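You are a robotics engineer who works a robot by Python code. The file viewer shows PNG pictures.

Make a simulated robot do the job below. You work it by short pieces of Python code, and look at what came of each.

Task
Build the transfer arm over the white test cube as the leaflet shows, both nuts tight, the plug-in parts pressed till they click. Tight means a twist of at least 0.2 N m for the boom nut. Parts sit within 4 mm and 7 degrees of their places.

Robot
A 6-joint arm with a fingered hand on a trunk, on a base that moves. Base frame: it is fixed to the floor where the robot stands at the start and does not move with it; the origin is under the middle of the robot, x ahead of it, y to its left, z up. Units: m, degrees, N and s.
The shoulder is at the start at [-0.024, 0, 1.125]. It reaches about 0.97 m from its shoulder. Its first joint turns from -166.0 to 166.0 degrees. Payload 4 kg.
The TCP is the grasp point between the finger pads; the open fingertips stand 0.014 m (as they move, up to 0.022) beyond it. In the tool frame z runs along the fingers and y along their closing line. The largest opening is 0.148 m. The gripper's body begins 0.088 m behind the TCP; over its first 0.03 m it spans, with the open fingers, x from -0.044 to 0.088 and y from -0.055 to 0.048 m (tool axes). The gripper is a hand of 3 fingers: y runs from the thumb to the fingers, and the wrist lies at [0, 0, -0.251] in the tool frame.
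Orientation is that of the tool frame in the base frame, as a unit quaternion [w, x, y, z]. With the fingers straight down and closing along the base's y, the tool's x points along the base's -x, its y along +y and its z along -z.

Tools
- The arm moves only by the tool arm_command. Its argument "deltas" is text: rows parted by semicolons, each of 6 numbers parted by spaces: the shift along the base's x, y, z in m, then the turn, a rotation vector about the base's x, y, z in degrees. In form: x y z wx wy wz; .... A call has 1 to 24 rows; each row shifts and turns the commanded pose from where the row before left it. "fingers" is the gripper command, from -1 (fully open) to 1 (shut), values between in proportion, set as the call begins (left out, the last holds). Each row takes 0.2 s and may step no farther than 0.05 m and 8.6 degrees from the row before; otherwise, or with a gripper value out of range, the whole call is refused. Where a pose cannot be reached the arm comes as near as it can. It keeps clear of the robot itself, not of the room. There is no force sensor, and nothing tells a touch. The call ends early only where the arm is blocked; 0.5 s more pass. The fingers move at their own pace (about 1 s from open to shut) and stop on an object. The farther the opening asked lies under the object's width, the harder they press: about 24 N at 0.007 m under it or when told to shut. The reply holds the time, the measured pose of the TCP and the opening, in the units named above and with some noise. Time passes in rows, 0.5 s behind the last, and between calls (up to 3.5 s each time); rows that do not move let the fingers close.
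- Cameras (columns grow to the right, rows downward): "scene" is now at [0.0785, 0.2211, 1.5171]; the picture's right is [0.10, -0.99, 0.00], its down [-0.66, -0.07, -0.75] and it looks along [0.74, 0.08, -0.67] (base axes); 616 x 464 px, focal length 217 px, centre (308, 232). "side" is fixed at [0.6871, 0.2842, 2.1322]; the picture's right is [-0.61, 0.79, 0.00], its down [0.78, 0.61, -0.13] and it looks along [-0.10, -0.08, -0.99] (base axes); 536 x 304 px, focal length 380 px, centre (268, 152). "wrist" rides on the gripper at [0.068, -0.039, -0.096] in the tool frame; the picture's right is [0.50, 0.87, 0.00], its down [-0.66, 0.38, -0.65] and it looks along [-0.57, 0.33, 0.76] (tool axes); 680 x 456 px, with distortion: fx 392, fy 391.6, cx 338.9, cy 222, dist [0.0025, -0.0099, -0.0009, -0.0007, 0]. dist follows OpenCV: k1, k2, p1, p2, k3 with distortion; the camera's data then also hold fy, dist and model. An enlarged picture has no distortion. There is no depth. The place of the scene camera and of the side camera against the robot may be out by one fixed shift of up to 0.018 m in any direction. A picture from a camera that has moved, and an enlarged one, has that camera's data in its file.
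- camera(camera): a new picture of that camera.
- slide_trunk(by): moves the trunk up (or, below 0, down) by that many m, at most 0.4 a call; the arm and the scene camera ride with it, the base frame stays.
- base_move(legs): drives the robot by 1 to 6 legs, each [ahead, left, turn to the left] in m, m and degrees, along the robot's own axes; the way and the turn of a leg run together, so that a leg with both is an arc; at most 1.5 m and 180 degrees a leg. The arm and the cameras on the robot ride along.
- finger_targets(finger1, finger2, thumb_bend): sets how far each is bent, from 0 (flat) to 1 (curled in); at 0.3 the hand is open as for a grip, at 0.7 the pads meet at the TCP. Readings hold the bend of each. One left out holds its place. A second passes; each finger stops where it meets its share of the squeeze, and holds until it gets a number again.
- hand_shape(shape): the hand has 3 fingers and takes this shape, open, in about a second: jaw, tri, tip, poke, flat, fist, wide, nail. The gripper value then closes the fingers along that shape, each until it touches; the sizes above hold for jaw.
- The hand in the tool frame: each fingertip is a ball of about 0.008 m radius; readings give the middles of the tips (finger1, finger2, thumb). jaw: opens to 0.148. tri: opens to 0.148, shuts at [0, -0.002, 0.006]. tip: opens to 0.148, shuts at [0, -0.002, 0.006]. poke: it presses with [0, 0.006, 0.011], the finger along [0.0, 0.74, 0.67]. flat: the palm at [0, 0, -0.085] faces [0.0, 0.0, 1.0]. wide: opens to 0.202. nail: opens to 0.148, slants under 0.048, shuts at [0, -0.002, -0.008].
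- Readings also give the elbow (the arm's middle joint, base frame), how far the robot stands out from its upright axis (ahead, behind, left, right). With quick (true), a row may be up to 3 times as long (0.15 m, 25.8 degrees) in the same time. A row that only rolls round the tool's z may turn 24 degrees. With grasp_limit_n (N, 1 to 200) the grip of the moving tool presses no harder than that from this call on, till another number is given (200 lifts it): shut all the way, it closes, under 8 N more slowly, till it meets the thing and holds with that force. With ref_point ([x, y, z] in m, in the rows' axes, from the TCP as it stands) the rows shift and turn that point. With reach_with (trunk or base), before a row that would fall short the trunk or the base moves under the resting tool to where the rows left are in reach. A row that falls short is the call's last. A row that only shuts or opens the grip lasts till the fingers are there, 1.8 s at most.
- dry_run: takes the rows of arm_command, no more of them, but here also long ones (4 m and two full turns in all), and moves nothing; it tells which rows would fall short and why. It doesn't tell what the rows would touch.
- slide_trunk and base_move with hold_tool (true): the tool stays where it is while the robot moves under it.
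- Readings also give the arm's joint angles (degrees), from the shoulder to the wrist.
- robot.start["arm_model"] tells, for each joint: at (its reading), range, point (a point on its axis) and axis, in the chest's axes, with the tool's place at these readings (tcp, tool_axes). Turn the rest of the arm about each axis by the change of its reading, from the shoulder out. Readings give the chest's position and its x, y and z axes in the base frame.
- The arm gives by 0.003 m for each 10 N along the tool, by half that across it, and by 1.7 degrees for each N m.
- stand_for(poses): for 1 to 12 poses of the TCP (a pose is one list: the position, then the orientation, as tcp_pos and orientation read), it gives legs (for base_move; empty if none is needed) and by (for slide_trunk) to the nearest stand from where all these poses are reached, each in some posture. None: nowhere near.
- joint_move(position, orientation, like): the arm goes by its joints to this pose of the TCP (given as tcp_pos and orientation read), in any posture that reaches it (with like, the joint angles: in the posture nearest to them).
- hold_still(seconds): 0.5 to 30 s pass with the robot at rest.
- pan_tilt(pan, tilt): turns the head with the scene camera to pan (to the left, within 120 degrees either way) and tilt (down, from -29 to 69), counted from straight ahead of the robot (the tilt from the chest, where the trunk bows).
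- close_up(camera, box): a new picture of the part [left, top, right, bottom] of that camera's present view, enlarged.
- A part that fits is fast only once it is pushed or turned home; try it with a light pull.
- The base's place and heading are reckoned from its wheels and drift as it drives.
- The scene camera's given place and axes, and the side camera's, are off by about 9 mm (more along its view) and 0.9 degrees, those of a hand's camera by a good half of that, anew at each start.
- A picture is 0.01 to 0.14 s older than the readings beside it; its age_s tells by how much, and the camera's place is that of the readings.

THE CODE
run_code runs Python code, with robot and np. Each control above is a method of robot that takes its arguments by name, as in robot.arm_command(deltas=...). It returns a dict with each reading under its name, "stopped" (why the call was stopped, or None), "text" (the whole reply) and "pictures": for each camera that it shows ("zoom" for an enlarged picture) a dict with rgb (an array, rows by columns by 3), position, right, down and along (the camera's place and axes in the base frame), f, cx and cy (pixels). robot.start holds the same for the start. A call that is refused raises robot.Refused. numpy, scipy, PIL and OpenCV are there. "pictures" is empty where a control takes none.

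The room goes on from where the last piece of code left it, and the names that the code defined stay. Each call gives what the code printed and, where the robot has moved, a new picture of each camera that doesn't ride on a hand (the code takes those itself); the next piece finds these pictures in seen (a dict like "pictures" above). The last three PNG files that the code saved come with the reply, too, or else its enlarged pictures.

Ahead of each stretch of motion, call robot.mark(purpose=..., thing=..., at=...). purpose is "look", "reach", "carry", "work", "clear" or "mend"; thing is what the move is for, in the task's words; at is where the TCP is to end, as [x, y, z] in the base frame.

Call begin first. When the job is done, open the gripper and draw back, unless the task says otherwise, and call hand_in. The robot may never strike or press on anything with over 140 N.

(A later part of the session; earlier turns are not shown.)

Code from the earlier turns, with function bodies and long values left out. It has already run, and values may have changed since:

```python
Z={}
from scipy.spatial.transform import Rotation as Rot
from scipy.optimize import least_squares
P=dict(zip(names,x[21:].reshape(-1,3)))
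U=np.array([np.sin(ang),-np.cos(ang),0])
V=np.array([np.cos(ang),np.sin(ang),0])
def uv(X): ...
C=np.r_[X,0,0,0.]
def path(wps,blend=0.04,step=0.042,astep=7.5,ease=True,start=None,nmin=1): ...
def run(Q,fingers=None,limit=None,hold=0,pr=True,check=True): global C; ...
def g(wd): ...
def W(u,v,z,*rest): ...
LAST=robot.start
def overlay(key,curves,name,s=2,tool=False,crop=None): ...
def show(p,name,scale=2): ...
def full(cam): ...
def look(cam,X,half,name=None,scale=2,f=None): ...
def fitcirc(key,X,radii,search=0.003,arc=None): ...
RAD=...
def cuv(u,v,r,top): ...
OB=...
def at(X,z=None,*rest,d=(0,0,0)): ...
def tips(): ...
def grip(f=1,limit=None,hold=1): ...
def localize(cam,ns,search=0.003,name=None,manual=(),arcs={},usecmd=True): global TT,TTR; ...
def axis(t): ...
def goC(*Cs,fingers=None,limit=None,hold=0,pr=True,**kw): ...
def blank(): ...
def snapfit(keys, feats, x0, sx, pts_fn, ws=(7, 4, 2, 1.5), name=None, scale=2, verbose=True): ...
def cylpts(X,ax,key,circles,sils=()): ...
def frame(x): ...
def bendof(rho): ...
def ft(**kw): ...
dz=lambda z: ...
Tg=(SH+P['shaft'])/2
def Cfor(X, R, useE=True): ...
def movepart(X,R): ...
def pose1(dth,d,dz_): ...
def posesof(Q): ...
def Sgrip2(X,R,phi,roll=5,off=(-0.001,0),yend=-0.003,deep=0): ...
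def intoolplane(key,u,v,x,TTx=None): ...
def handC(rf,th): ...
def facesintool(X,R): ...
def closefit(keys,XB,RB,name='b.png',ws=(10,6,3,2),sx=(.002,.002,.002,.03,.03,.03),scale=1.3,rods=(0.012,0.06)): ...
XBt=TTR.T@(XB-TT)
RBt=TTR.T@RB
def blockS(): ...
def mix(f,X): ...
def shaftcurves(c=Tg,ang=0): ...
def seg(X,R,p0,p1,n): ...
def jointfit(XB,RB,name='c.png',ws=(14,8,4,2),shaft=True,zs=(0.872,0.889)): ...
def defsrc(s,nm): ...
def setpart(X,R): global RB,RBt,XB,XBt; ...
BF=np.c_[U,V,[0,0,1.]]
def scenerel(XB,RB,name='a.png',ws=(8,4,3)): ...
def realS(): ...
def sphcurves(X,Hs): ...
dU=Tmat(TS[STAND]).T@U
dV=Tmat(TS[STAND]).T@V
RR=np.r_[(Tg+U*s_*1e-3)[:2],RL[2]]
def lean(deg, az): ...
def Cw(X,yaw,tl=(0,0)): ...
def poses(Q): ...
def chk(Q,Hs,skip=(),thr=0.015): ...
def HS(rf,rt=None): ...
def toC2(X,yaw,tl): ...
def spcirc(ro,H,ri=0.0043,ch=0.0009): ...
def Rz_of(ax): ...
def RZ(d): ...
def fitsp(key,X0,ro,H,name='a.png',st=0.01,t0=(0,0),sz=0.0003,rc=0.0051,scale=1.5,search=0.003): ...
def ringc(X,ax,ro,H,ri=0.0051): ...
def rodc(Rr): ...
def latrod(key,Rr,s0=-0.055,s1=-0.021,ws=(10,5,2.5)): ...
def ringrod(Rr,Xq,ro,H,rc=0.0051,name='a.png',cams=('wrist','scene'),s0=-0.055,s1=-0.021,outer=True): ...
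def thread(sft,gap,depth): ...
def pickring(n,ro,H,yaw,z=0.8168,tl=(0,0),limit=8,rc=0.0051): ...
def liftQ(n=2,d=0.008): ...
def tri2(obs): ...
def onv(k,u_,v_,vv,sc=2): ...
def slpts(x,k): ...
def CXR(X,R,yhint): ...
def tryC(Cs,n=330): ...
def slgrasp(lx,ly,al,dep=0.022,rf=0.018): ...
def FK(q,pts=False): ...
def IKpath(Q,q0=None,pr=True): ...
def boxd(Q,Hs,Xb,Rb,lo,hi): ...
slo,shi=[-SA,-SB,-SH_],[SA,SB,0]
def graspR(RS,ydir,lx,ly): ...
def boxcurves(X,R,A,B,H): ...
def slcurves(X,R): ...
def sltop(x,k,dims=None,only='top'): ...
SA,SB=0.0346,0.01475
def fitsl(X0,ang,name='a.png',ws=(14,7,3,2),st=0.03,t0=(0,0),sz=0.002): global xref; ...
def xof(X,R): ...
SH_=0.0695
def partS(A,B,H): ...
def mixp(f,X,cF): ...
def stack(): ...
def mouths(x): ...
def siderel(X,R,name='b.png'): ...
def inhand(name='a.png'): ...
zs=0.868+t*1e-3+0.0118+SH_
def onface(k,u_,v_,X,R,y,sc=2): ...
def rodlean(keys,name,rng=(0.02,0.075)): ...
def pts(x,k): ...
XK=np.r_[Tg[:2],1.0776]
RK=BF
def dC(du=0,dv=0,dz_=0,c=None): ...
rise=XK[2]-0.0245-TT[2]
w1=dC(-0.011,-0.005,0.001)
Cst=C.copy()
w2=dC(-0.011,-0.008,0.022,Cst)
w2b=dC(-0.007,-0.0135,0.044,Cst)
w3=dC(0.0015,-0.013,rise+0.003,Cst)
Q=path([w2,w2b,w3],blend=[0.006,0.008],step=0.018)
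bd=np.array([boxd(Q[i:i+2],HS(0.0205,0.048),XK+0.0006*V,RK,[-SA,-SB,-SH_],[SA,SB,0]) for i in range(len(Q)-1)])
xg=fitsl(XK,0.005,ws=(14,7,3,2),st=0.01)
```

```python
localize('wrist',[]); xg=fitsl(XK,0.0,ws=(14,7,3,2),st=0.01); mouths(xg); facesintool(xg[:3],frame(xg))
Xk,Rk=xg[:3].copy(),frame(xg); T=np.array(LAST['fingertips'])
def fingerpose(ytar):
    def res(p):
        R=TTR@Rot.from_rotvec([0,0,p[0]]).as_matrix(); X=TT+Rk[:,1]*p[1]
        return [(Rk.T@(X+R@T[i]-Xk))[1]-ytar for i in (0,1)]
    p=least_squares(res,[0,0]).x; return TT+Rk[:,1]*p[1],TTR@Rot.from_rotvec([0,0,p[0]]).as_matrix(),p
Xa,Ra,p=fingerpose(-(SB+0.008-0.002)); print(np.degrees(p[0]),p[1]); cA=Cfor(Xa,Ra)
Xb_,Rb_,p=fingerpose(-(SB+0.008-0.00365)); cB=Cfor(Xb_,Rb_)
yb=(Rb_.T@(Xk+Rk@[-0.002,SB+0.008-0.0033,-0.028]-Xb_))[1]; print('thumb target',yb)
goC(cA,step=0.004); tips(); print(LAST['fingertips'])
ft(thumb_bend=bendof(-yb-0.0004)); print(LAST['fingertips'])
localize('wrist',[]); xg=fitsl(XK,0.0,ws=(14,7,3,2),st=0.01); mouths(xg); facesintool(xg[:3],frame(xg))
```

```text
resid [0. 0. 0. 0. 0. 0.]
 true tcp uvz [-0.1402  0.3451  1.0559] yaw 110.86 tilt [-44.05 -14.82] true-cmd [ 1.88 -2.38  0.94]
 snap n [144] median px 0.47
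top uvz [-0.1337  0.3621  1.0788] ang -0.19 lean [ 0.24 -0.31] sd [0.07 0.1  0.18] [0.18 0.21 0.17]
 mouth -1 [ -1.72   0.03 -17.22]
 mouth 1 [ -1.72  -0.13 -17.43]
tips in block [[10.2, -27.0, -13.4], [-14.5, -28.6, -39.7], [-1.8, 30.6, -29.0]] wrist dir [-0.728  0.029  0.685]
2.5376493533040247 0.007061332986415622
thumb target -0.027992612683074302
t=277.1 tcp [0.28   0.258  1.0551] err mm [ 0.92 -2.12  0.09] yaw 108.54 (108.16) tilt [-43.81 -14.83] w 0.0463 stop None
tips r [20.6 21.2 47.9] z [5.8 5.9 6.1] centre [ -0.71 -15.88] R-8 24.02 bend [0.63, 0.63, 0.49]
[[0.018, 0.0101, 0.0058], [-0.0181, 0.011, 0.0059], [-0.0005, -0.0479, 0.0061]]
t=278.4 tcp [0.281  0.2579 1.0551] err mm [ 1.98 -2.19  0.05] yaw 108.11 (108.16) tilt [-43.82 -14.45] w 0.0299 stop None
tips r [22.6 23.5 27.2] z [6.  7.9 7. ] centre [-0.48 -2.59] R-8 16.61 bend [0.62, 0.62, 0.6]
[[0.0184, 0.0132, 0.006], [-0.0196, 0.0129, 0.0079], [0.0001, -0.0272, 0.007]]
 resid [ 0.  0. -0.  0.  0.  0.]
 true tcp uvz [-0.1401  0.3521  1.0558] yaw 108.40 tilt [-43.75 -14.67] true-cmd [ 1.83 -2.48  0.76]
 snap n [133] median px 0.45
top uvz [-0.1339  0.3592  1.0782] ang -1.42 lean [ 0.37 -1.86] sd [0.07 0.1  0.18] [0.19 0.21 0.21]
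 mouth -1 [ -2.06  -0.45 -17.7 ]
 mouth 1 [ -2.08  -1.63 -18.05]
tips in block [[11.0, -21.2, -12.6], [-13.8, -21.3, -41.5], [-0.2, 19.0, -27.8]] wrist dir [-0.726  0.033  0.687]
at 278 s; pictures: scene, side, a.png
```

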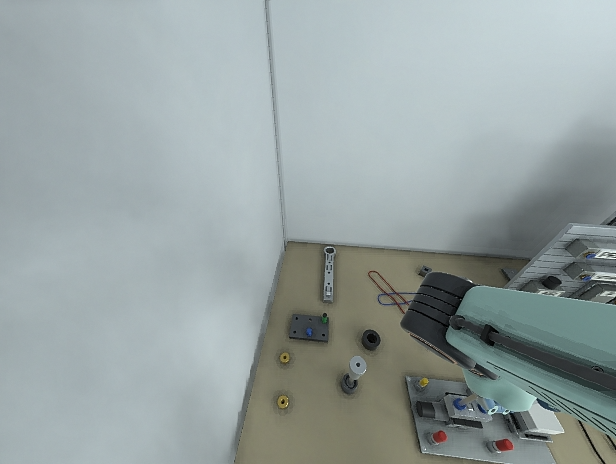

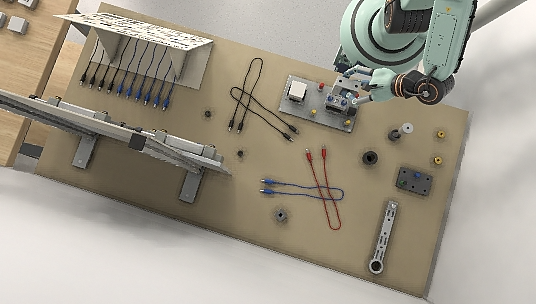

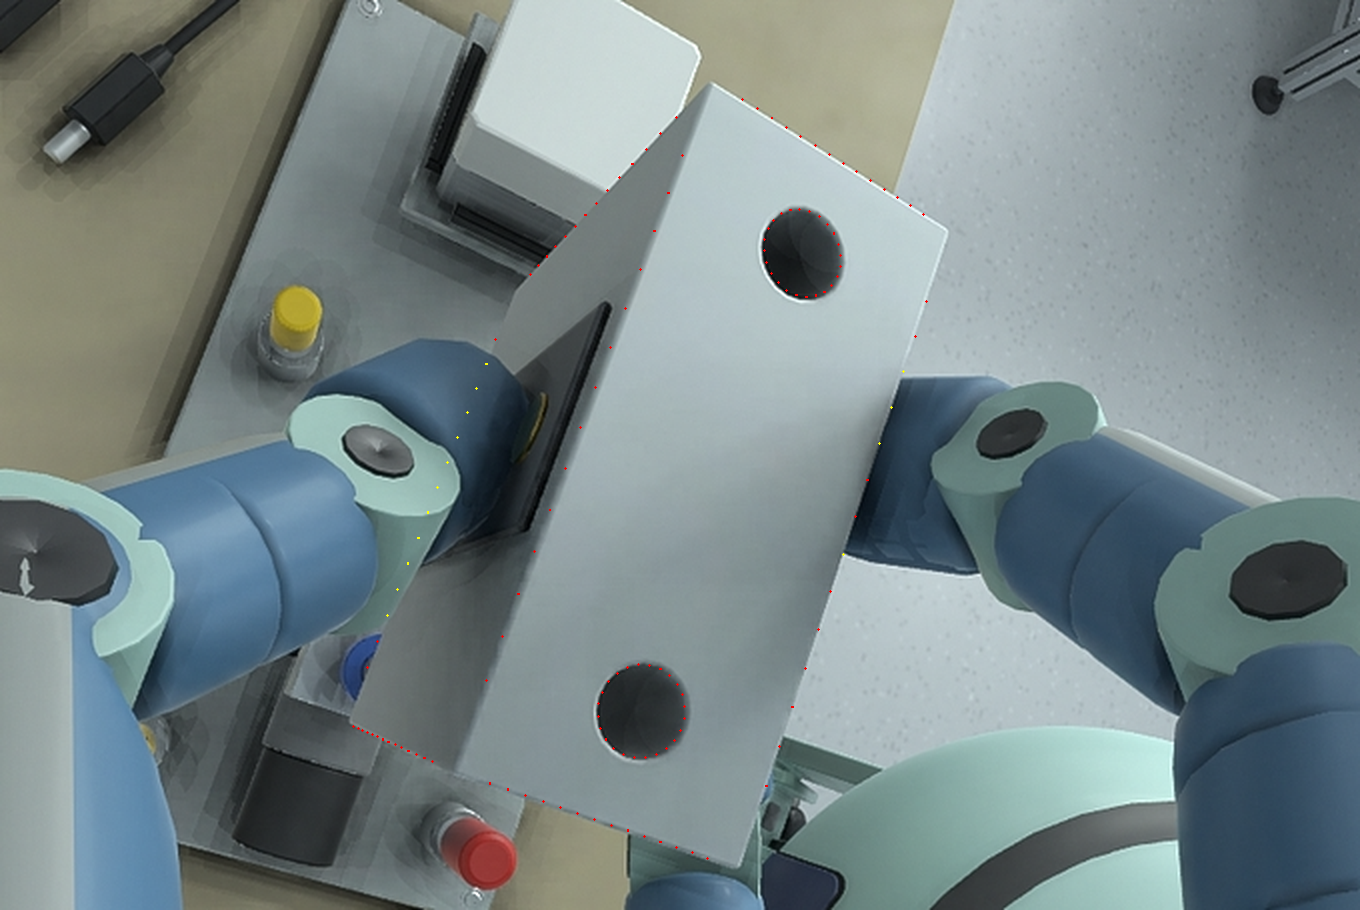

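```python
setpart(xg[:3].copy(),frame(xg)); XBt0,RBt0=XBt.copy(),RBt.copy(); z_st=xg[2]
Xref=np.r_[Xk[:2],z_st]+0.0003*U; cR=movepart(Xref,BF); print(cR-C)
Q=np.array([C,C+(cR-C)*0.5-[0,0,0.0007,0,0,0],dC(0,0,-0.0015,cR),dC(0,0.0007,-0.0025,cR),dC(0,0.0012,-0.0035,cR),dC(0,0.0004,-0.0045,cR)])
run(Q); tips(); print(LAST['fingertips']); xg=inhand(); print('went down',(z_st-xg[2])*1e3)
```

```text
[ 0.0022 -0.0001  0.0002  2.2077 -0.5184  0.0956]
t=279.6 tcp [0.2848 0.2577 1.0504] err mm [ 3.23 -2.53 -0.31] yaw 110.19 (110.37) tilt [-44.48 -14.45] w 0.0299 stop None
tips r [22.6 22.3 29.5] z [6.  7.5 7.1] centre [ 0.28 -4.31] R-8 17.2 bend [0.62, 0.62, 0.6]
[[0.0184, 0.0132, 0.006], [-0.0184, 0.0126, 0.0075], [-0.0006, -0.0295, 0.0071]]
 resid [0. 0. 0. 0. 0. 0.]
 true tcp uvz [-0.1387  0.3553  1.0508] yaw 110.47 tilt [-44.4  -14.67] true-cmd [ 2.78 -2.65  0.05]
 snap n [132] median px 0.37
top uvz [-0.133   0.3635  1.0728] ang -0.35 lean [-0.    0.19] sd [0.08 0.09 0.19] [0.2  0.25 0.21]
moved in hand uvz mm [-0.08  0.31 -0.22] deg [-0.29  0.15  0.33]
 mouth -1 [ -0.76   0.97 -23.3 ]
 mouth 1 [ -0.76   0.68 -23.3 ]
went down 5.385430252889067
at 280 s; pictures: scene, side, a.png
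```

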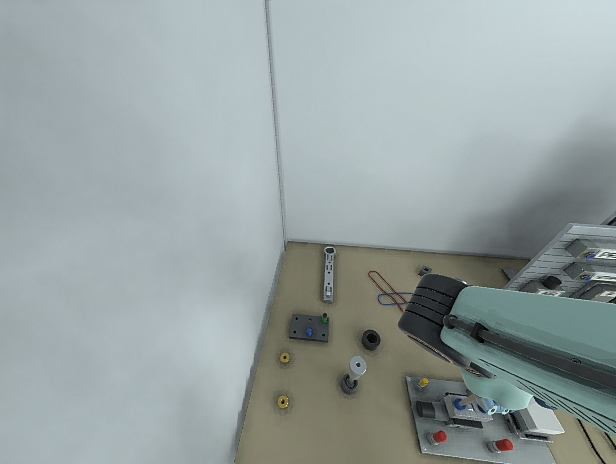

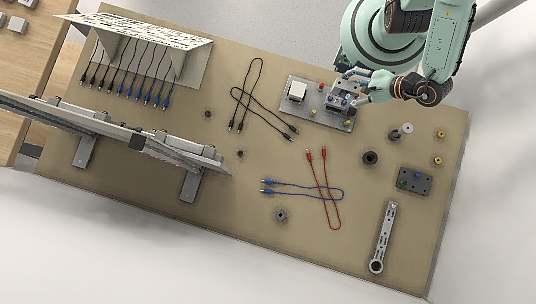

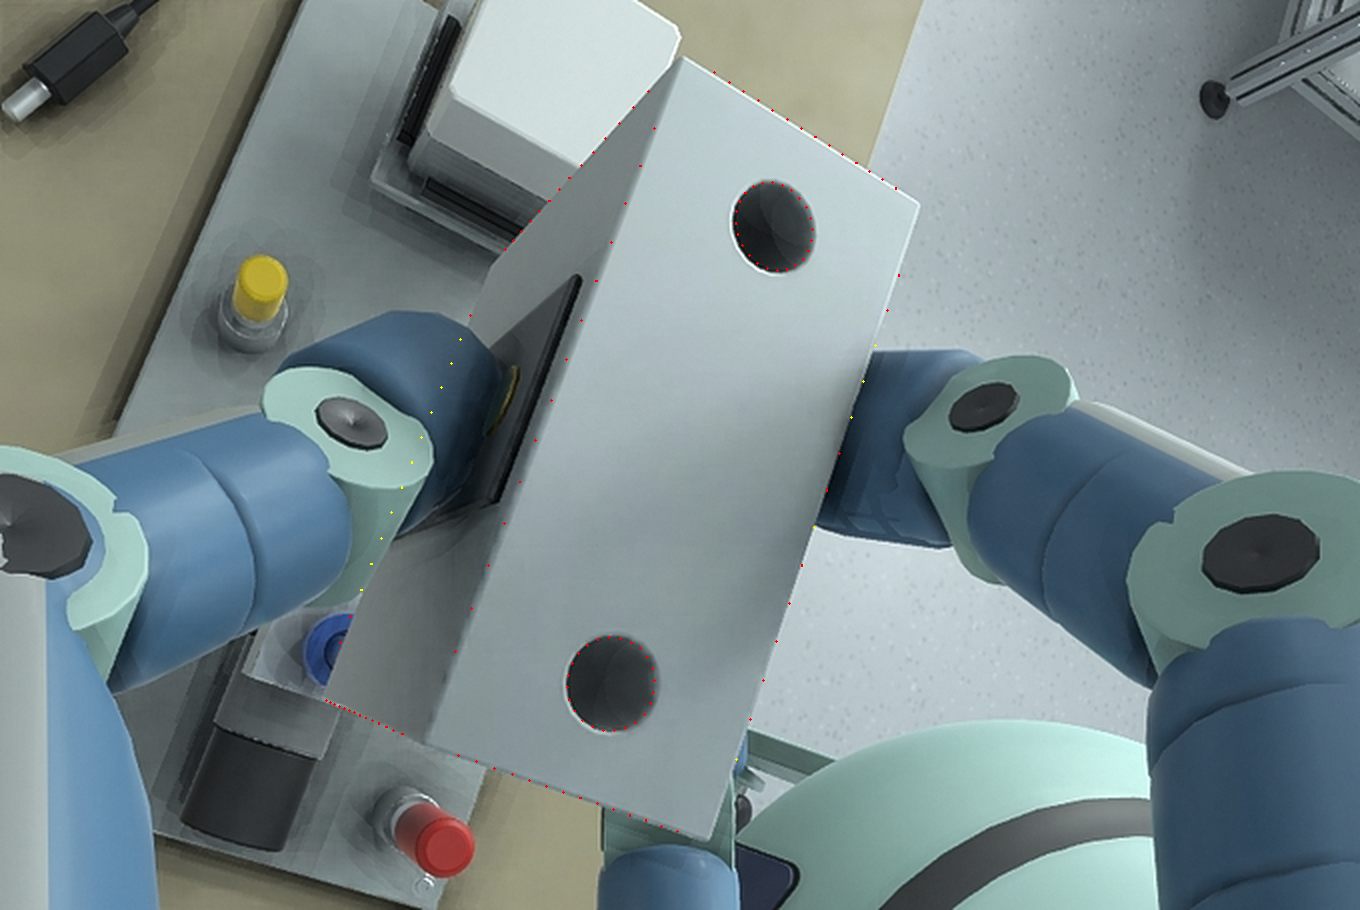

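```python
XBt0,RBt0=TTR.T@(xg[:3]-TT),TTR.T@frame(xg)
d=xg[2]-zs; print(d); IKpath(np.array([C,dC(0,0,-d)])); print(tryC([dC(0,0,-d)]))
for dd,st_ in ((0.018,0.006),(0.045,0.012)):
    goC(dC(0,-0.0002,-dd),step=st_); tips(); localize('wrist',[]); Xq=TT+TTR@XBt0
    Z['gz']=look('wrist',Xq-[0,0,0.005],0.045); xg=inhand()
    assert abs(xg[2]-Xq[2])<0.002 and abs(LAST['fingertips'][2][1]+0.0285)<0.003
print(xg[2]-zs,LAST['joint angles'])
```

```text
0.09839830782724412
 min [ -19.  -13.  141.  -57.   59. -133.] max [ -18.    3.  146.  -49.   73. -115.    0.] end [ -18.    3.  146.  -57.   59. -115.]
1 rows: every row is in reach
t=280.9 tcp [0.2832 0.2573 1.0334] err mm [ 1.76 -2.85  0.65] yaw 110.26 (110.37) tilt [-44.58 -14.55] w 0.0299 stop None
tips r [22.6 22.3 29.5] z [6.  7.5 7.1] centre [ 0.28 -4.31] R-8 17.2 bend [0.62, 0.62, 0.6]
 resid [-0.  0. -0.  0.  0.  0.]
 true tcp uvz [-0.1392  0.3549  1.0336] yaw 110.54 tilt [-44.51 -14.77] true-cmd [ 2.39 -2.33  0.84]
 resid [-0.  0. -0.  0.  0.  0.]
 true tcp uvz [-0.1392  0.3549  1.0336] yaw 110.54 tilt [-44.51 -14.77] true-cmd [ 2.39 -2.33  0.84]
 snap n [133] median px 0.46
top uvz [-0.1337  0.3631  1.0556] ang -0.35 lean [-0.5   0.18] sd [0.08 0.11 0.19] [0.19 0.25 0.2 ]
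moved in hand uvz mm [-0.14  0.05 -0.04] deg [-0.07 -0.36 -0.01]
 mouth -1 [ -0.81   0.58 -40.75]
 mouth 1 [ -0.81   0.29 -40.33]
t=282.6 tcp [0.2817 0.2571 0.9885] err mm [ 0.47 -2.94  0.72] yaw 110.11 (110.37) tilt [-44.59 -14.45] w 0.0299 stop None
tips r [22.6 22.3 29.5] z [6.  7.5 7.1] centre [ 0.28 -4.31] R-8 17.2 bend [0.62, 0.62, 0.6]
 resid [-0.  0.  0.  0.  0.  0.]
 true tcp uvz [-0.1394  0.3543  0.9883] yaw 110.39 tilt [-44.52 -14.67] true-cmd [ 1.96 -2.24  0.6 ]
 resid [-0.  0.  0.  0.  0.  0.]
 true tcp uvz [-0.1394  0.3543  0.9883] yaw 110.39 tilt [-44.52 -14.67] true-cmd [ 1.96 -2.24  0.6 ]
 snap n [131] median px 0.39
top uvz [-0.1338  0.3625  1.0103] ang -0.42 lean [-0.32  0.25] sd [0.09 0.08 0.22] [0.19 0.24 0.23]
moved in hand uvz mm [-0.09  0.04 -0.15] deg [-0.   -0.21  0.08]
 mouth -1 [ -1.18  -0.08 -86.02]
 mouth 1 [ -1.18  -0.43 -85.75]
0.035812753746486514 [-18.3, -3.4, 0.0, 144.9, -53.3, 64.0, -121.6]
at 283 s; pictures: scene, side, a.png
```

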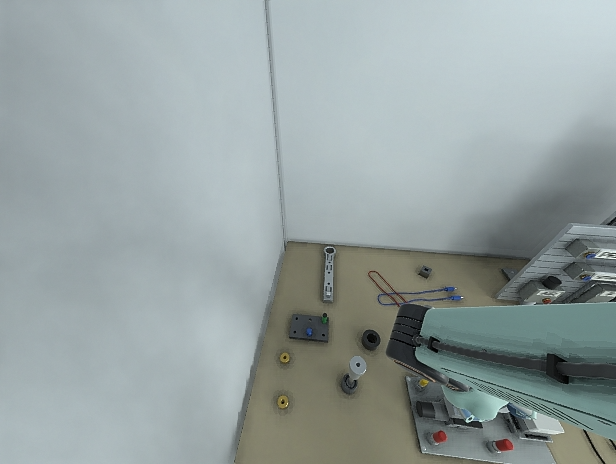

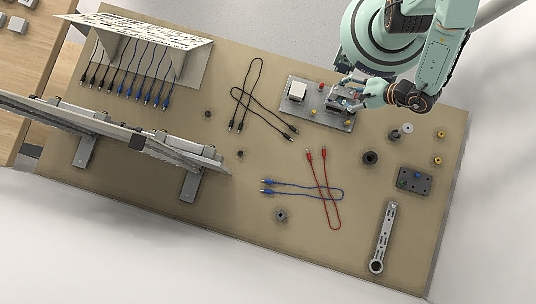

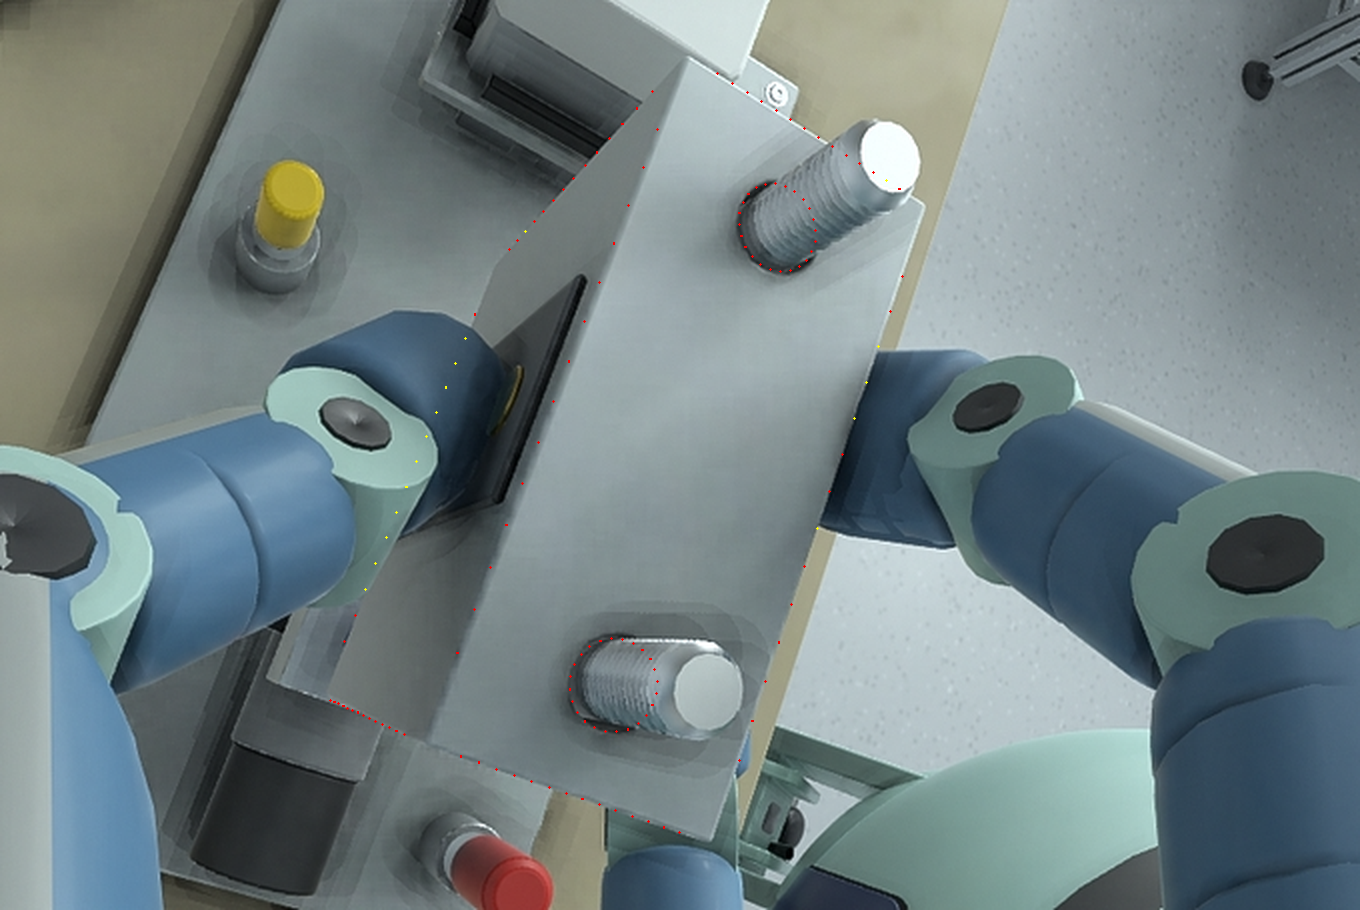

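```python
goC(dC(0,0,-(xg[2]-zs+0.001)),step=0.011); tips(); xg=inhand(); print(xg[2]-zs,LAST['joint angles'])
assert abs(xg[2]-zs)<0.002
robot.mark(purpose='clear',thing='slide block',at=[float(x) for x in dC(0,0,0.12)[:3]])
grip(g(0.066),8,1); print(LAST['fingertips'])
XSL=np.r_[Tg[:2],zs]
OB['slideB']=sum([cuv(uv(Tg)[0]+du,uv(Tg)[1]+dv,0.0075,zs) for du in np.linspace(-0.028,0.028,9) for dv in (-0.008,0,0.008)],[])
K1=P['blk1']; tl=lean(6,135)
cG=Cw(at(K1,0.8183)+0*U,6,tl); cL=Cw(at(K1-U*0.002-V*0.002,0.84),6,tl)
wa=dC(-0.022,-0.002,0.04); wb=dC(-0.02,0.0,0.125); wb[4:]*=0.85
Qa=path([wa,wb],blend=0.02); print(boxd(Qa,HS(0.041),XSL,BF,slo,shi)); chk(Qa,HS(0.041),skip=('slideB',),thr=0.02); IKpath(Qa)
wp=[Cw(W(-0.06,0.46,1.07),65,wb[4:]*0.55),Cw(W(0.08,0.57,0.96),18,tl+wb[4:]*0.1),Cw(at(K1-U*0.012-V*0.012,0.88),6,tl),cL]
Qb=path(wp,start=wb,blend=[0.06,0.06,0.03]); chk(Qb,HS(0.03),thr=0.025); chk(np.array([cL,cG]),HS(0.023),thr=0.025)
print(tryC([wa,wb]+wp+[cG,Cw(at(P['blk2'],0.85),50),Cw(at(P['blk2'],0.817),50)]))
Z['gz']=full('wrist'); show('gz','b.png',1.5)
```

```text
t=283.9 tcp [0.2834 0.2571 0.9523] err mm [ 2.2  -2.91  1.37] yaw 109.98 (110.37) tilt [-44.67 -14.55] w 0.0299 stop None
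tips r [22.6 21.8 27. ] z [6.  7.5 7.9] centre [ 0.58 -2.95] R-8 16.05 bend [0.62, 0.62, 0.6]
 resid [0. 0. 0. 0. 0. 0.]
 true tcp uvz [-0.1389  0.3542  0.9525] yaw 110.27 tilt [-44.6  -14.77] true-cmd [ 2.08 -2.75  1.62]
 snap n [113] median px 0.31
top uvz [-0.133   0.3624  0.9753] ang -0.41 lean [ 1.13 -0.34] sd [0.09 0.08 0.24] [0.22 0.21 0.24]
moved in hand uvz mm [0.26 0.06 0.61] deg [ 0.07  1.36 -0.36]
 mouth -1 [  -2.09    0.52 -120.4 ]
 mouth 1 [  -2.1     0.19 -121.35]
0.0008112090671046346 [-17.8, 2.7, 0.0, 146.4, -57.2, 59.4, -114.5]
t=285.2 tcp [0.2839 0.2575 0.9538] err mm [ 2.7  -2.55  2.9 ] yaw 110.08 (110.37) tilt [-44.6 -14.5] w 0.067 stop None
tips r [42.3 41.5 41.6] z [5.9 5.9 5.9] centre [0.45 0.21] R-8 33.81 bend [0.52, 0.52, 0.52]
[[0.0365, 0.0214, 0.0059], [-0.036, 0.0207, 0.0059], [0.0, -0.0416, 0.0059]]
[ 5.1  5.9  9.6 53.9]
5 rows; near {'rodL': 15.3, 'rodR': 16.1}
 min [ -23.  -18.  137.  -57.   59. -141.] max [ -18.    3.  147.  -42.   75. -114.    0.] end [ -19.  -18.  137.  -42.   75. -141.]
18 rows; near {'blk1': 17.2, 'rodL': 19.5, 'panel': 24.3, 'valves': 12.0, 'table': 20.8}
1 rows; near {'blk1': 3.3, 'panel': 22.0, 'valves': 9.2, 'table': -0.2}
9 rows: would fall short: row 8, 9 (row 8: joint 6 at its end (1 is at the shoulder); short by 0.007 m and 2.0 degrees; no clear posture reaches the last pose from here; it does with the base 0.0 m ahead and -0.1 to the left; it does with the tool turned by [-15.0, -1.0, 0.0] degrees about the base axes; with reach_with the robot looks
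at 285 s; pictures: scene, side, a.png, b.png
```

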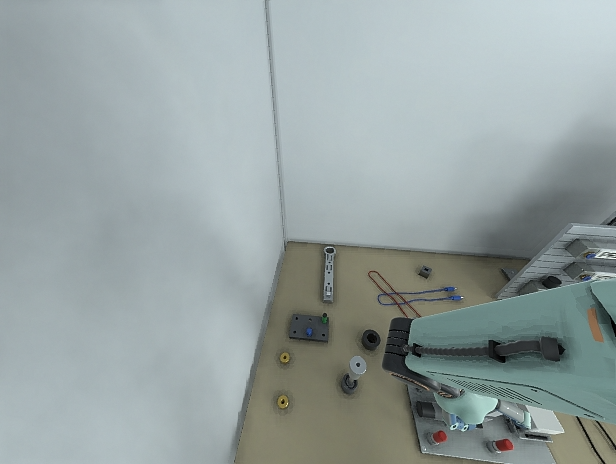

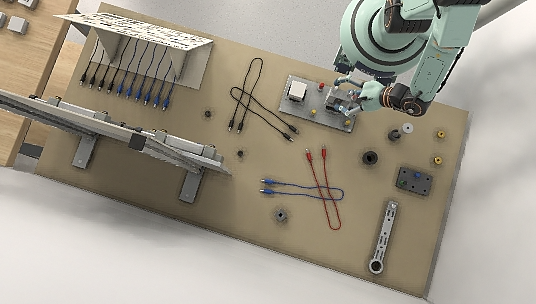

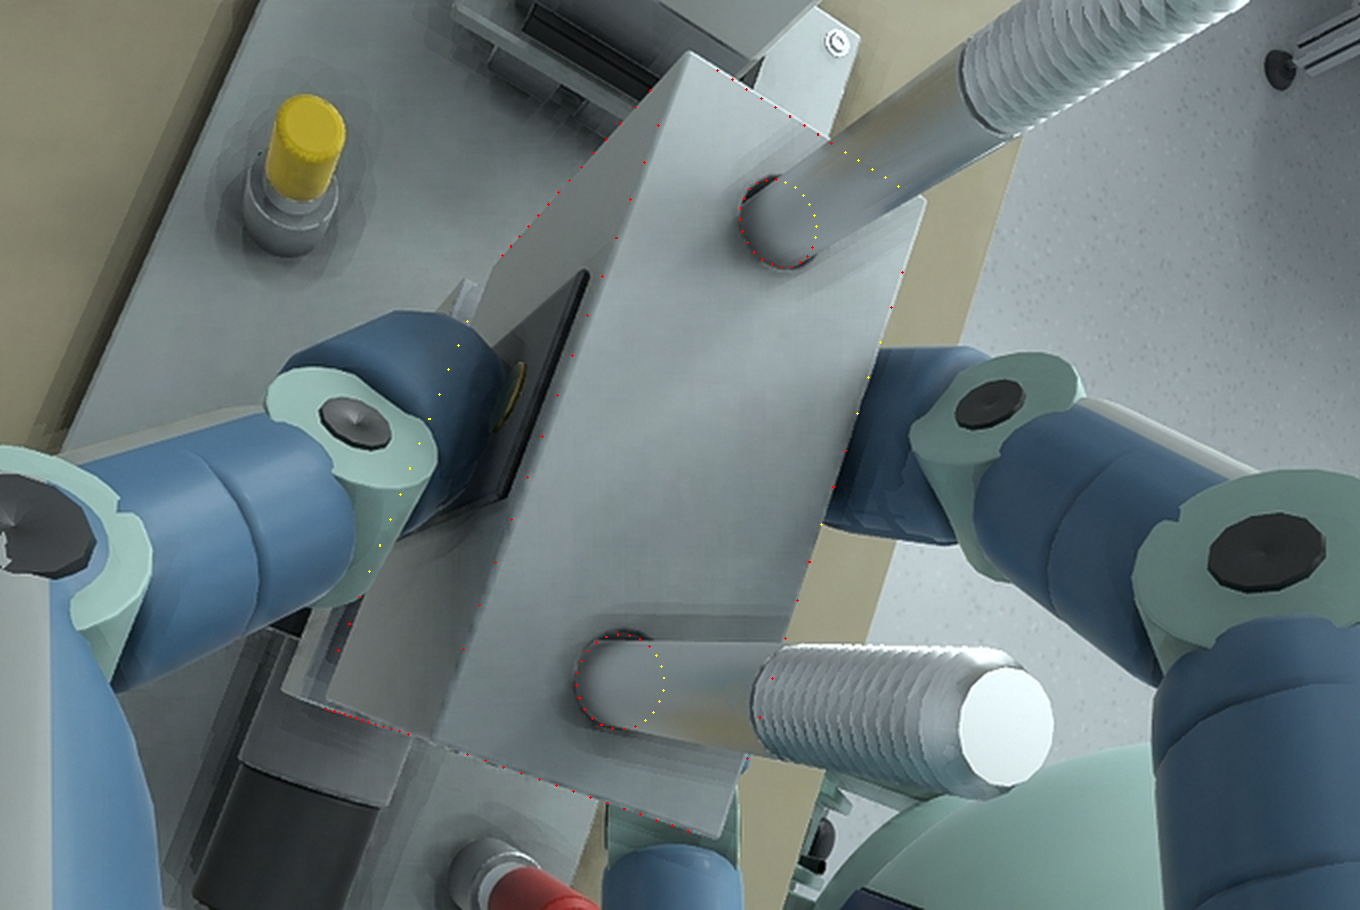

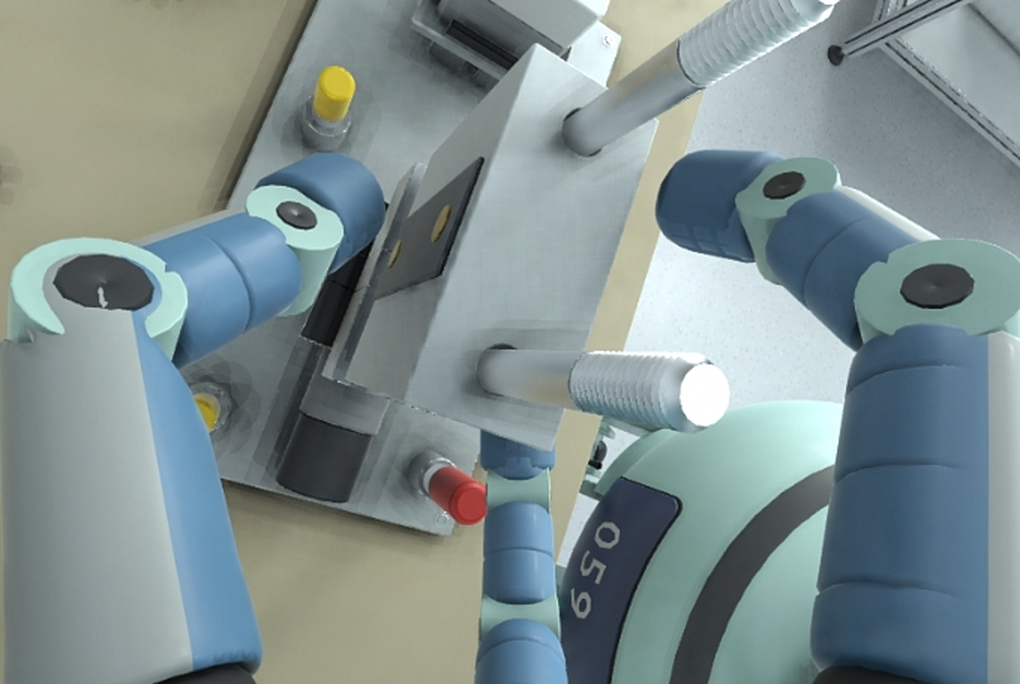

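```python
K2=P['blk2']
q1=IKpath(np.vstack([Qa,Qb,cG]))[-1,:7]
for yaw in (6,-20,50):
    for ln in (0,5,8,11):
        c=Cw(at(K2,0.8195),yaw,lean(ln,130)); print(yaw,ln,end=''); IKpath(np.array([cG,c]),q1); print('    ',tryC([wa,wb]+wp+[cG,c])[:120])
Z['tmp']=look('side',K2,0.2,'a.png',2)
```

```text
min [ -23.  -18.   75.  -57.   44. -141.] max [  35.   47.  147.    7.   75. -114.    0.] end [  35.   47.   75.    7.   44. -115.]
6 0 min [  35.   47.   54.    7.   44. -131.] max [  52.   58.   75.    9.   62. -115.    0.] end [  52.   58.   54.    9.   62. -131.]
     8 rows: every row is in reach
6 5 min [  35.   47.   63.    7.   44. -132.] max [  52.   54.   75.   10.   52. -115.    0.] end [  52.   54.   63.   10.   52. -132.]
     8 rows: every row is in reach
6 8 min [  35.   47.   68.    7.   44. -133.] max [  52.   52.   75.   11.   47. -115.    0.] end [  52.   52.   68.   11.   47. -133.]
     8 rows: every row is in reach
6 11 min [  35.   47.   72.    7.   41. -134.] max [  52.   50.   76.   12.   44. -115.    0.] end [  52.   50.   72.   12.   41. -134.]
     8 rows: every row is in reach
-20 0 min [  35.   47.   54.    7.   44. -115.] max [  52.   58.   75.    9.   62. -105.    0.] end [  52.   58.   54.    9.   62. -105.]
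     8 rows: every row is in reach
-20 5 min [  35.   47.   63.    7.   44. -115.] max [  52.   54.   75.   10.   52. -106.    0.] end [  52.   54.   63.   10.   52. -106.]
     8 rows: every row is in reach
-20 8 min [  35.   47.   68.    7.   44. -115.] max [  52.   52.   75.   11.   47. -107.    0.] end [  52.   52.   68.   11.   47. -107.]
     8 rows: every row is in reach
-20 11 min [  35.   47.   72.    7.   41. -115.] max [  52.   50.   76.   12.   44. -108.    0.] end [  52.   50.   72.   12.   41. -108.]
     8 rows: every row is in reach
50 0 min [  35.   47.   54.    7.   44. -175.] max [  52.   58.   75.    9.   62. -115.    0.] end [  52.   58.   54.    9.   62. -175.]
     8 rows: would fall short: row 8 (row 8: joint 6 at its end (1 is at the shoulder); short by 0.007 m and 2.0 degrees; no 
50 5 min [  35.   47.   63.    7.   44. -176.] max [  52.   54.   75.   10.   52. -115.    0.] end [  52.   54.   63.   10.   52. -176.]
     8 rows: would fall short: row 8 (row 8: joint 6 at its end (1 is at the shoulder); short by 0.01 m and 3.0 degrees; no c
50 8 min [  35.   47.   68.    7.   44. -177.] max [  52.   52.   75.   11.   47. -115.    0.] end [  52.   52.   68.   11.   47. -177.]
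     8 rows: would fall short: row 8 (row 8: joint 6 at its end (1 is at the shoulder); short by 0.011 m and 3.0 degrees; no 
50 11 min [  35.   47.   72.    7.   41. -178.] max [  52.   50.   76.   12.   44. -115.    0.] end [  52.   50.   72.   12.   41. -178.]
     8 rows: would fall short: row 8 (row 8: joint 6 at its end (1 is at the shoulder); short by 0.012 m and 3.0 degrees; no
at 285 s; pictures: scene, side, a.png
```

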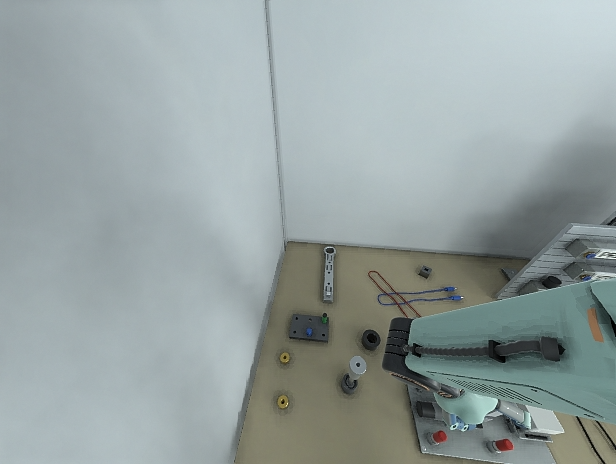

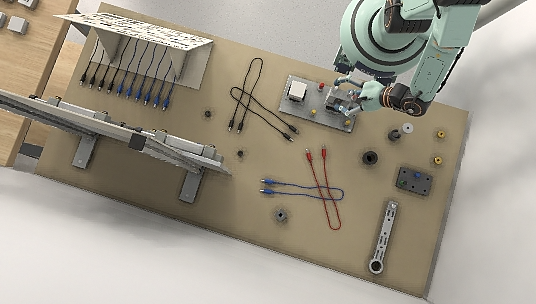

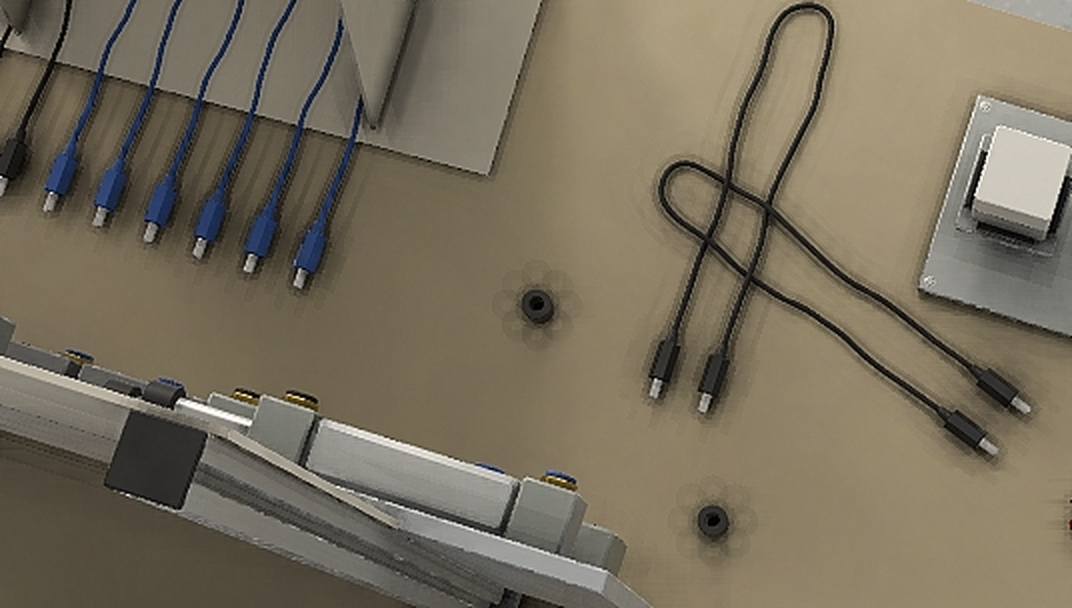

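```python
run(Qa)
robot.mark(purpose='reach',thing='black spacer',at=[float(x) for x in cG[:3]])
run(Qb,fingers=g(0.030),limit=8); tips(); print(LAST['joint angles'])
RAD['blk1']=RAD['blk2']=[0.0050,0.0097]
L,ims=localize('wrist',['blk1'],name='l.png'); show(full('wrist'),'a.png',1.5)
Z['gs']=look('side',at(Tg,0.96),0.08,'b.png',1.5)
```

```text
t=286.6 tcp [0.275  0.2758 1.0785] err mm [ 0.81 -3.02  2.58] yaw 110.62 (110.37) tilt [-37.53 -12.62] w 0.0662 stop None
t=290.6 tcp [0.6253 0.0961 0.8405] err mm [ 2.47 -4.43  1.63] yaw 6.41 (5.96) tilt [-2.01 -5.62] w 0.0314 stop None
tips r [22.9 22.2 22.9] z [6.  5.8 6.7] centre [ 0.45 -0.23] R-8 14.68 bend [0.62, 0.62, 0.61]
[35.6, 44.4, 0.0, 75.6, 6.9, 46.4, -115.6]
  blk1 [0.53 0.43] r [5.04 9.7 ]
 resid [-0.4 -0.1 -0.   0.  -0.2 -0.  -0.1 -0. ]
 true tcp uvz [0.1313 0.618  0.8398] yaw 6.69 tilt [-2.   -5.63] true-cmd [ 2.27 -3.81  1.  ]
at 291 s; pictures: scene, side, l.png, a.png, b.png
```

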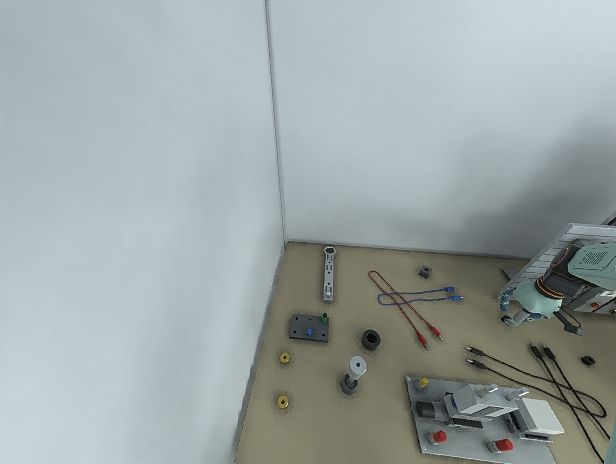

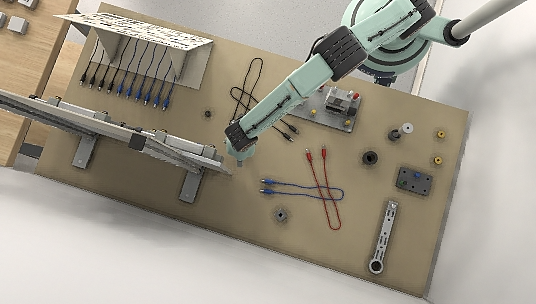

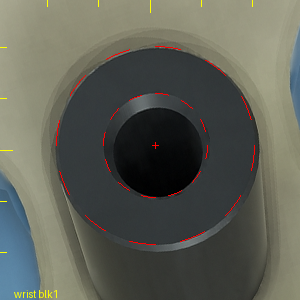

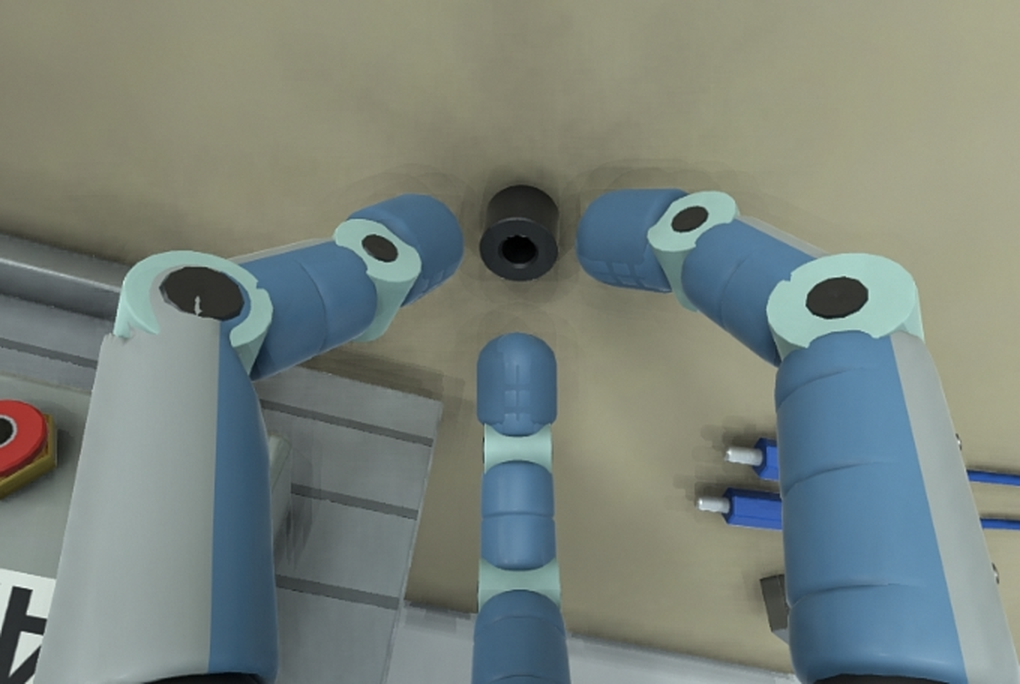

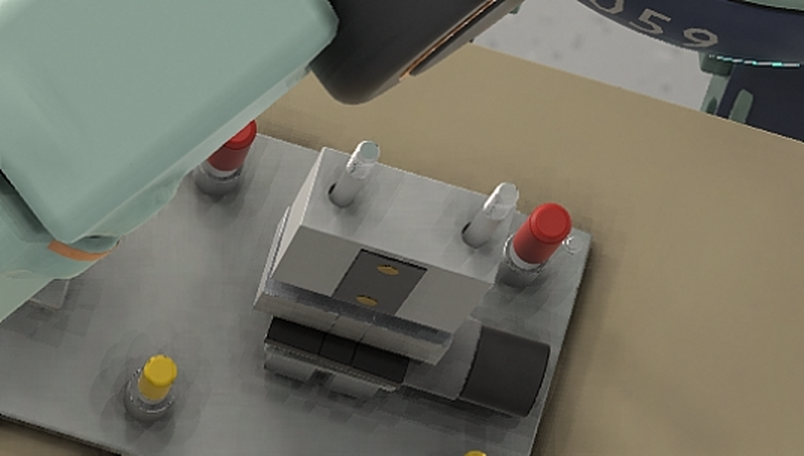

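```python
P['blk1']=P['blk1']-0.0004*U-0.0004*V
pickring('blk1',0.010,0.0155,6,z=0.8192,tl=tl,rc=0.005)
cF=movepart(RR+[0,0,0.0155+0.007],RZ(16)@BF); print(cF)
Q0=liftQ(); wp=[dC(-0.015,-0.015,0.08),Cw(W(-0.02,0.46,1.05),15,tl),dC(0.012,0.012,0.028,cF),cF]
Q=np.vstack([Q0,path(wp,start=Q0[-1],blend=[0.04,0.1,0.025])[1:]]); o=chk(Q[1:],HS(0.0155)); assert min(o.values())>5
chk(np.array([cF,cF-[0,0,0.056,0,0,0]]),HS(0.023),thr=0.03); IKpath(np.vstack([Q,cF-[0,0,0.06,0,0,0]]))
robot.mark(purpose='carry',thing='black spacer',at=[float(cF[0]),float(cF[1]),float(cF[2]-0.059)])
run(Q); tips(); localize('wrist',[]); Xq=TT+TTR@XBt; print(uv(Xq-RR))
sft=ringrod(RR,Xq,0.010,0.0155,rc=0.005,name='b.png',s0=-0.04)
```

```text
t=291.7 tcp [0.6273 0.0981 0.8174] err mm [ 2.27 -3.12 -0.8 ] yaw 5.95 (5.57) tilt [-2.54 -5.75] w 0.0314 stop None
t=293.1 tcp [0.6274 0.0981 0.8178] err mm [ 2.37 -3.13 -0.43] yaw 5.95 (5.57) tilt [-2.56 -5.81] w 0.0176 stop None
tips r [15.4 16.7 14.9] z [5.  4.9 5.3] centre [-0.68  0.8 ] R-8 7.73 bend [0.66, 0.66, 0.65]
 resid [-0.  0.  0.  0.  0.  0.]
 true tcp uvz [0.1302 0.6211 0.8184] yaw 6.24 tilt [-2.53 -5.83] true-cmd [ 2.57 -2.34  0.2 ]
 coarse [0.13   0.6221 0.818 ] [5.04 9.66]
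 snap n [70] median px 0.45
 pose uvz [0.1302 0.6212 0.8191] lean [-0.44 -0.61] sd [0.28 0.19 0.4 ] [0.97 0.44] in tool [-0.17 -0.07 -0.67]
[ 0.2991  0.2339  1.0483 21.5657 -1.2839 -6.0347]
14 rows; near {'rodR': 11.7, 'valves': 10.9, 'table': 9.6}
1 rows; near {'rodL': 27.0, 'rodR': 11.1, 'slideB': 4.1}
 min [  29.  -21.   75.    5.   40. -125.] max [  35.   46.  140.    7.   56. -113.    0.] end [  29.  -15.  140.    7.   40. -124.]
t=296.6 tcp [0.3032 0.2322 1.0487] err mm [ 4.12 -1.7   0.46] yaw 21.81 (21.57) tilt [-1.17 -5.87] w 0.0171 stop None
tips r [15.4 14.7 14.9] z [5.  5.8 5.3] centre [0.4  0.12] R-8 7.02 bend [0.67, 0.66, 0.65]
 resid [-0.  0.  0.  0.  0.  0.]
 true tcp uvz [-0.1084  0.3631  1.0484] yaw 22.09 tilt [-1.15 -5.87] true-cmd [ 3.21 -2.11  0.15]
[0.     0.0007 0.0224]
wrist n [-0.89 -0.45] rod lat 0.30 ring uv [0.36 1.2 ] rel -1.16 [5.04 9.6 ]
scene n [-0.36  0.93] rod lat -0.00 ring uv [0.52 2.34] rel 2.00 [5.04 9.56]
offset u,v mm [0.19 2.21]
at 297 s; pictures: scene, side, a.png, b.png
```

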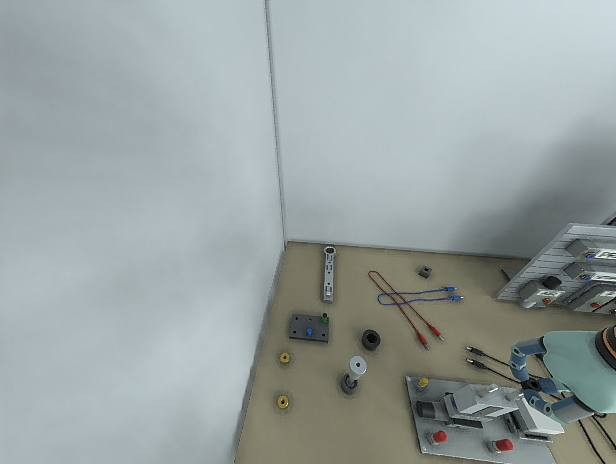

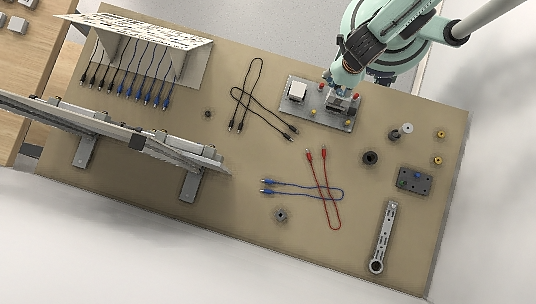

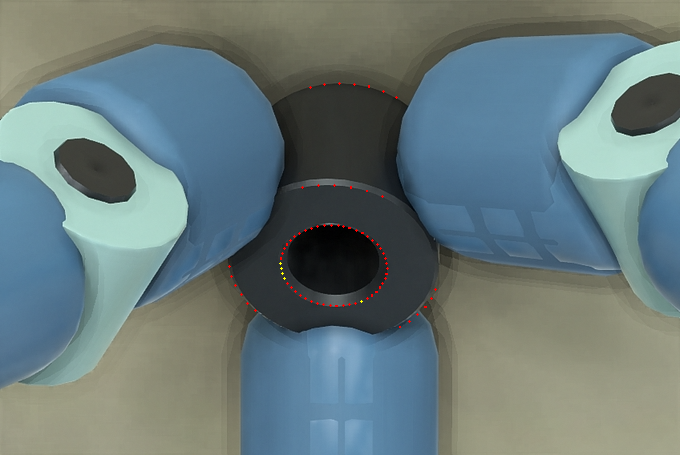

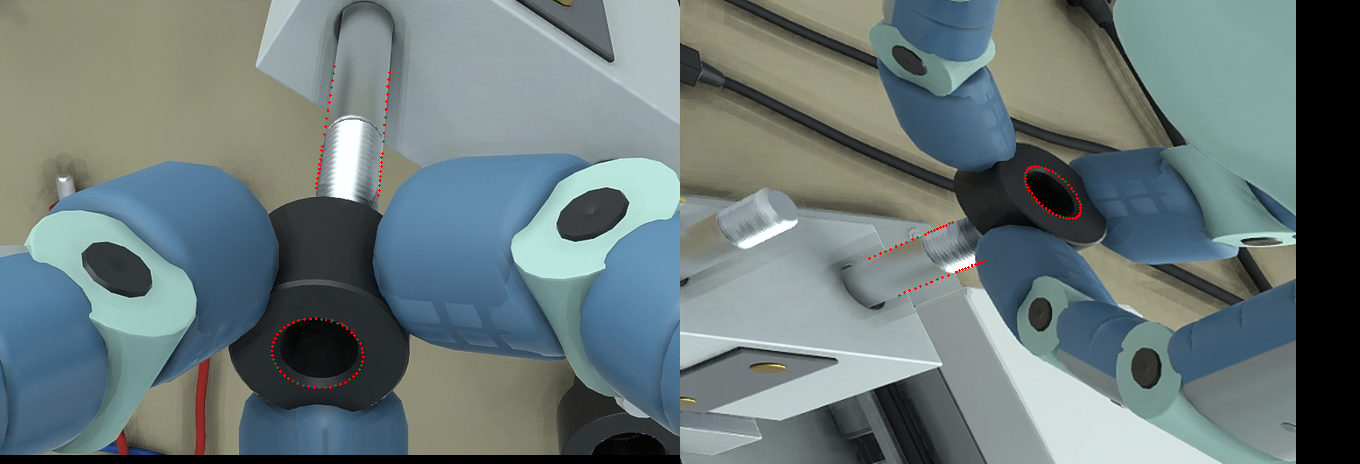

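```python
def ringlean(Xq,ro,H,rc,name='a.png',arcs={'ws':(-22,22),'gs':(-25,25)}):
    out=[]; ims=[]
    def pts(x,k):
        o=x[5:7] if k=='gs' else np.zeros(2)
        return cylpts(x[:3]+o[0]*U+o[1]*V,axis(x[3:5]),k,[(0,rc,0,355),(-H+0.0003,ro,*arcs[k]),(-0.0002,ro-0.0002,110,135),(-0.0002,ro-0.0002,225,250)])
    c,r=fitcirc('ws',Xq,[rc,ro-0.0002],0.003); c2,r=fitcirc('gs',Xq,[rc,ro-0.0002],0.003)
    x,sd=snapfit(['ws','gs'],None,np.r_[c,0,0,uv(c2-c)[:2]],[.002,.002,.001,.05,.05,.002,.002],pts,ws=(8,5,3,2),name=name,scale=1)
    print('lean',np.round(np.degrees(x[3:5]),2),'sd',np.round(np.degrees(sd[3:5]),2),'z',x[2]); return x[3:5]
ln=ringlean(Xq,0.010,0.0155,0.005)
```

```text
snap n [68, 62] median px 0.50
lean [-0.04  0.47] sd [0.74 0.55] z 1.04993826492172
at 297 s; pictures: a.png
```

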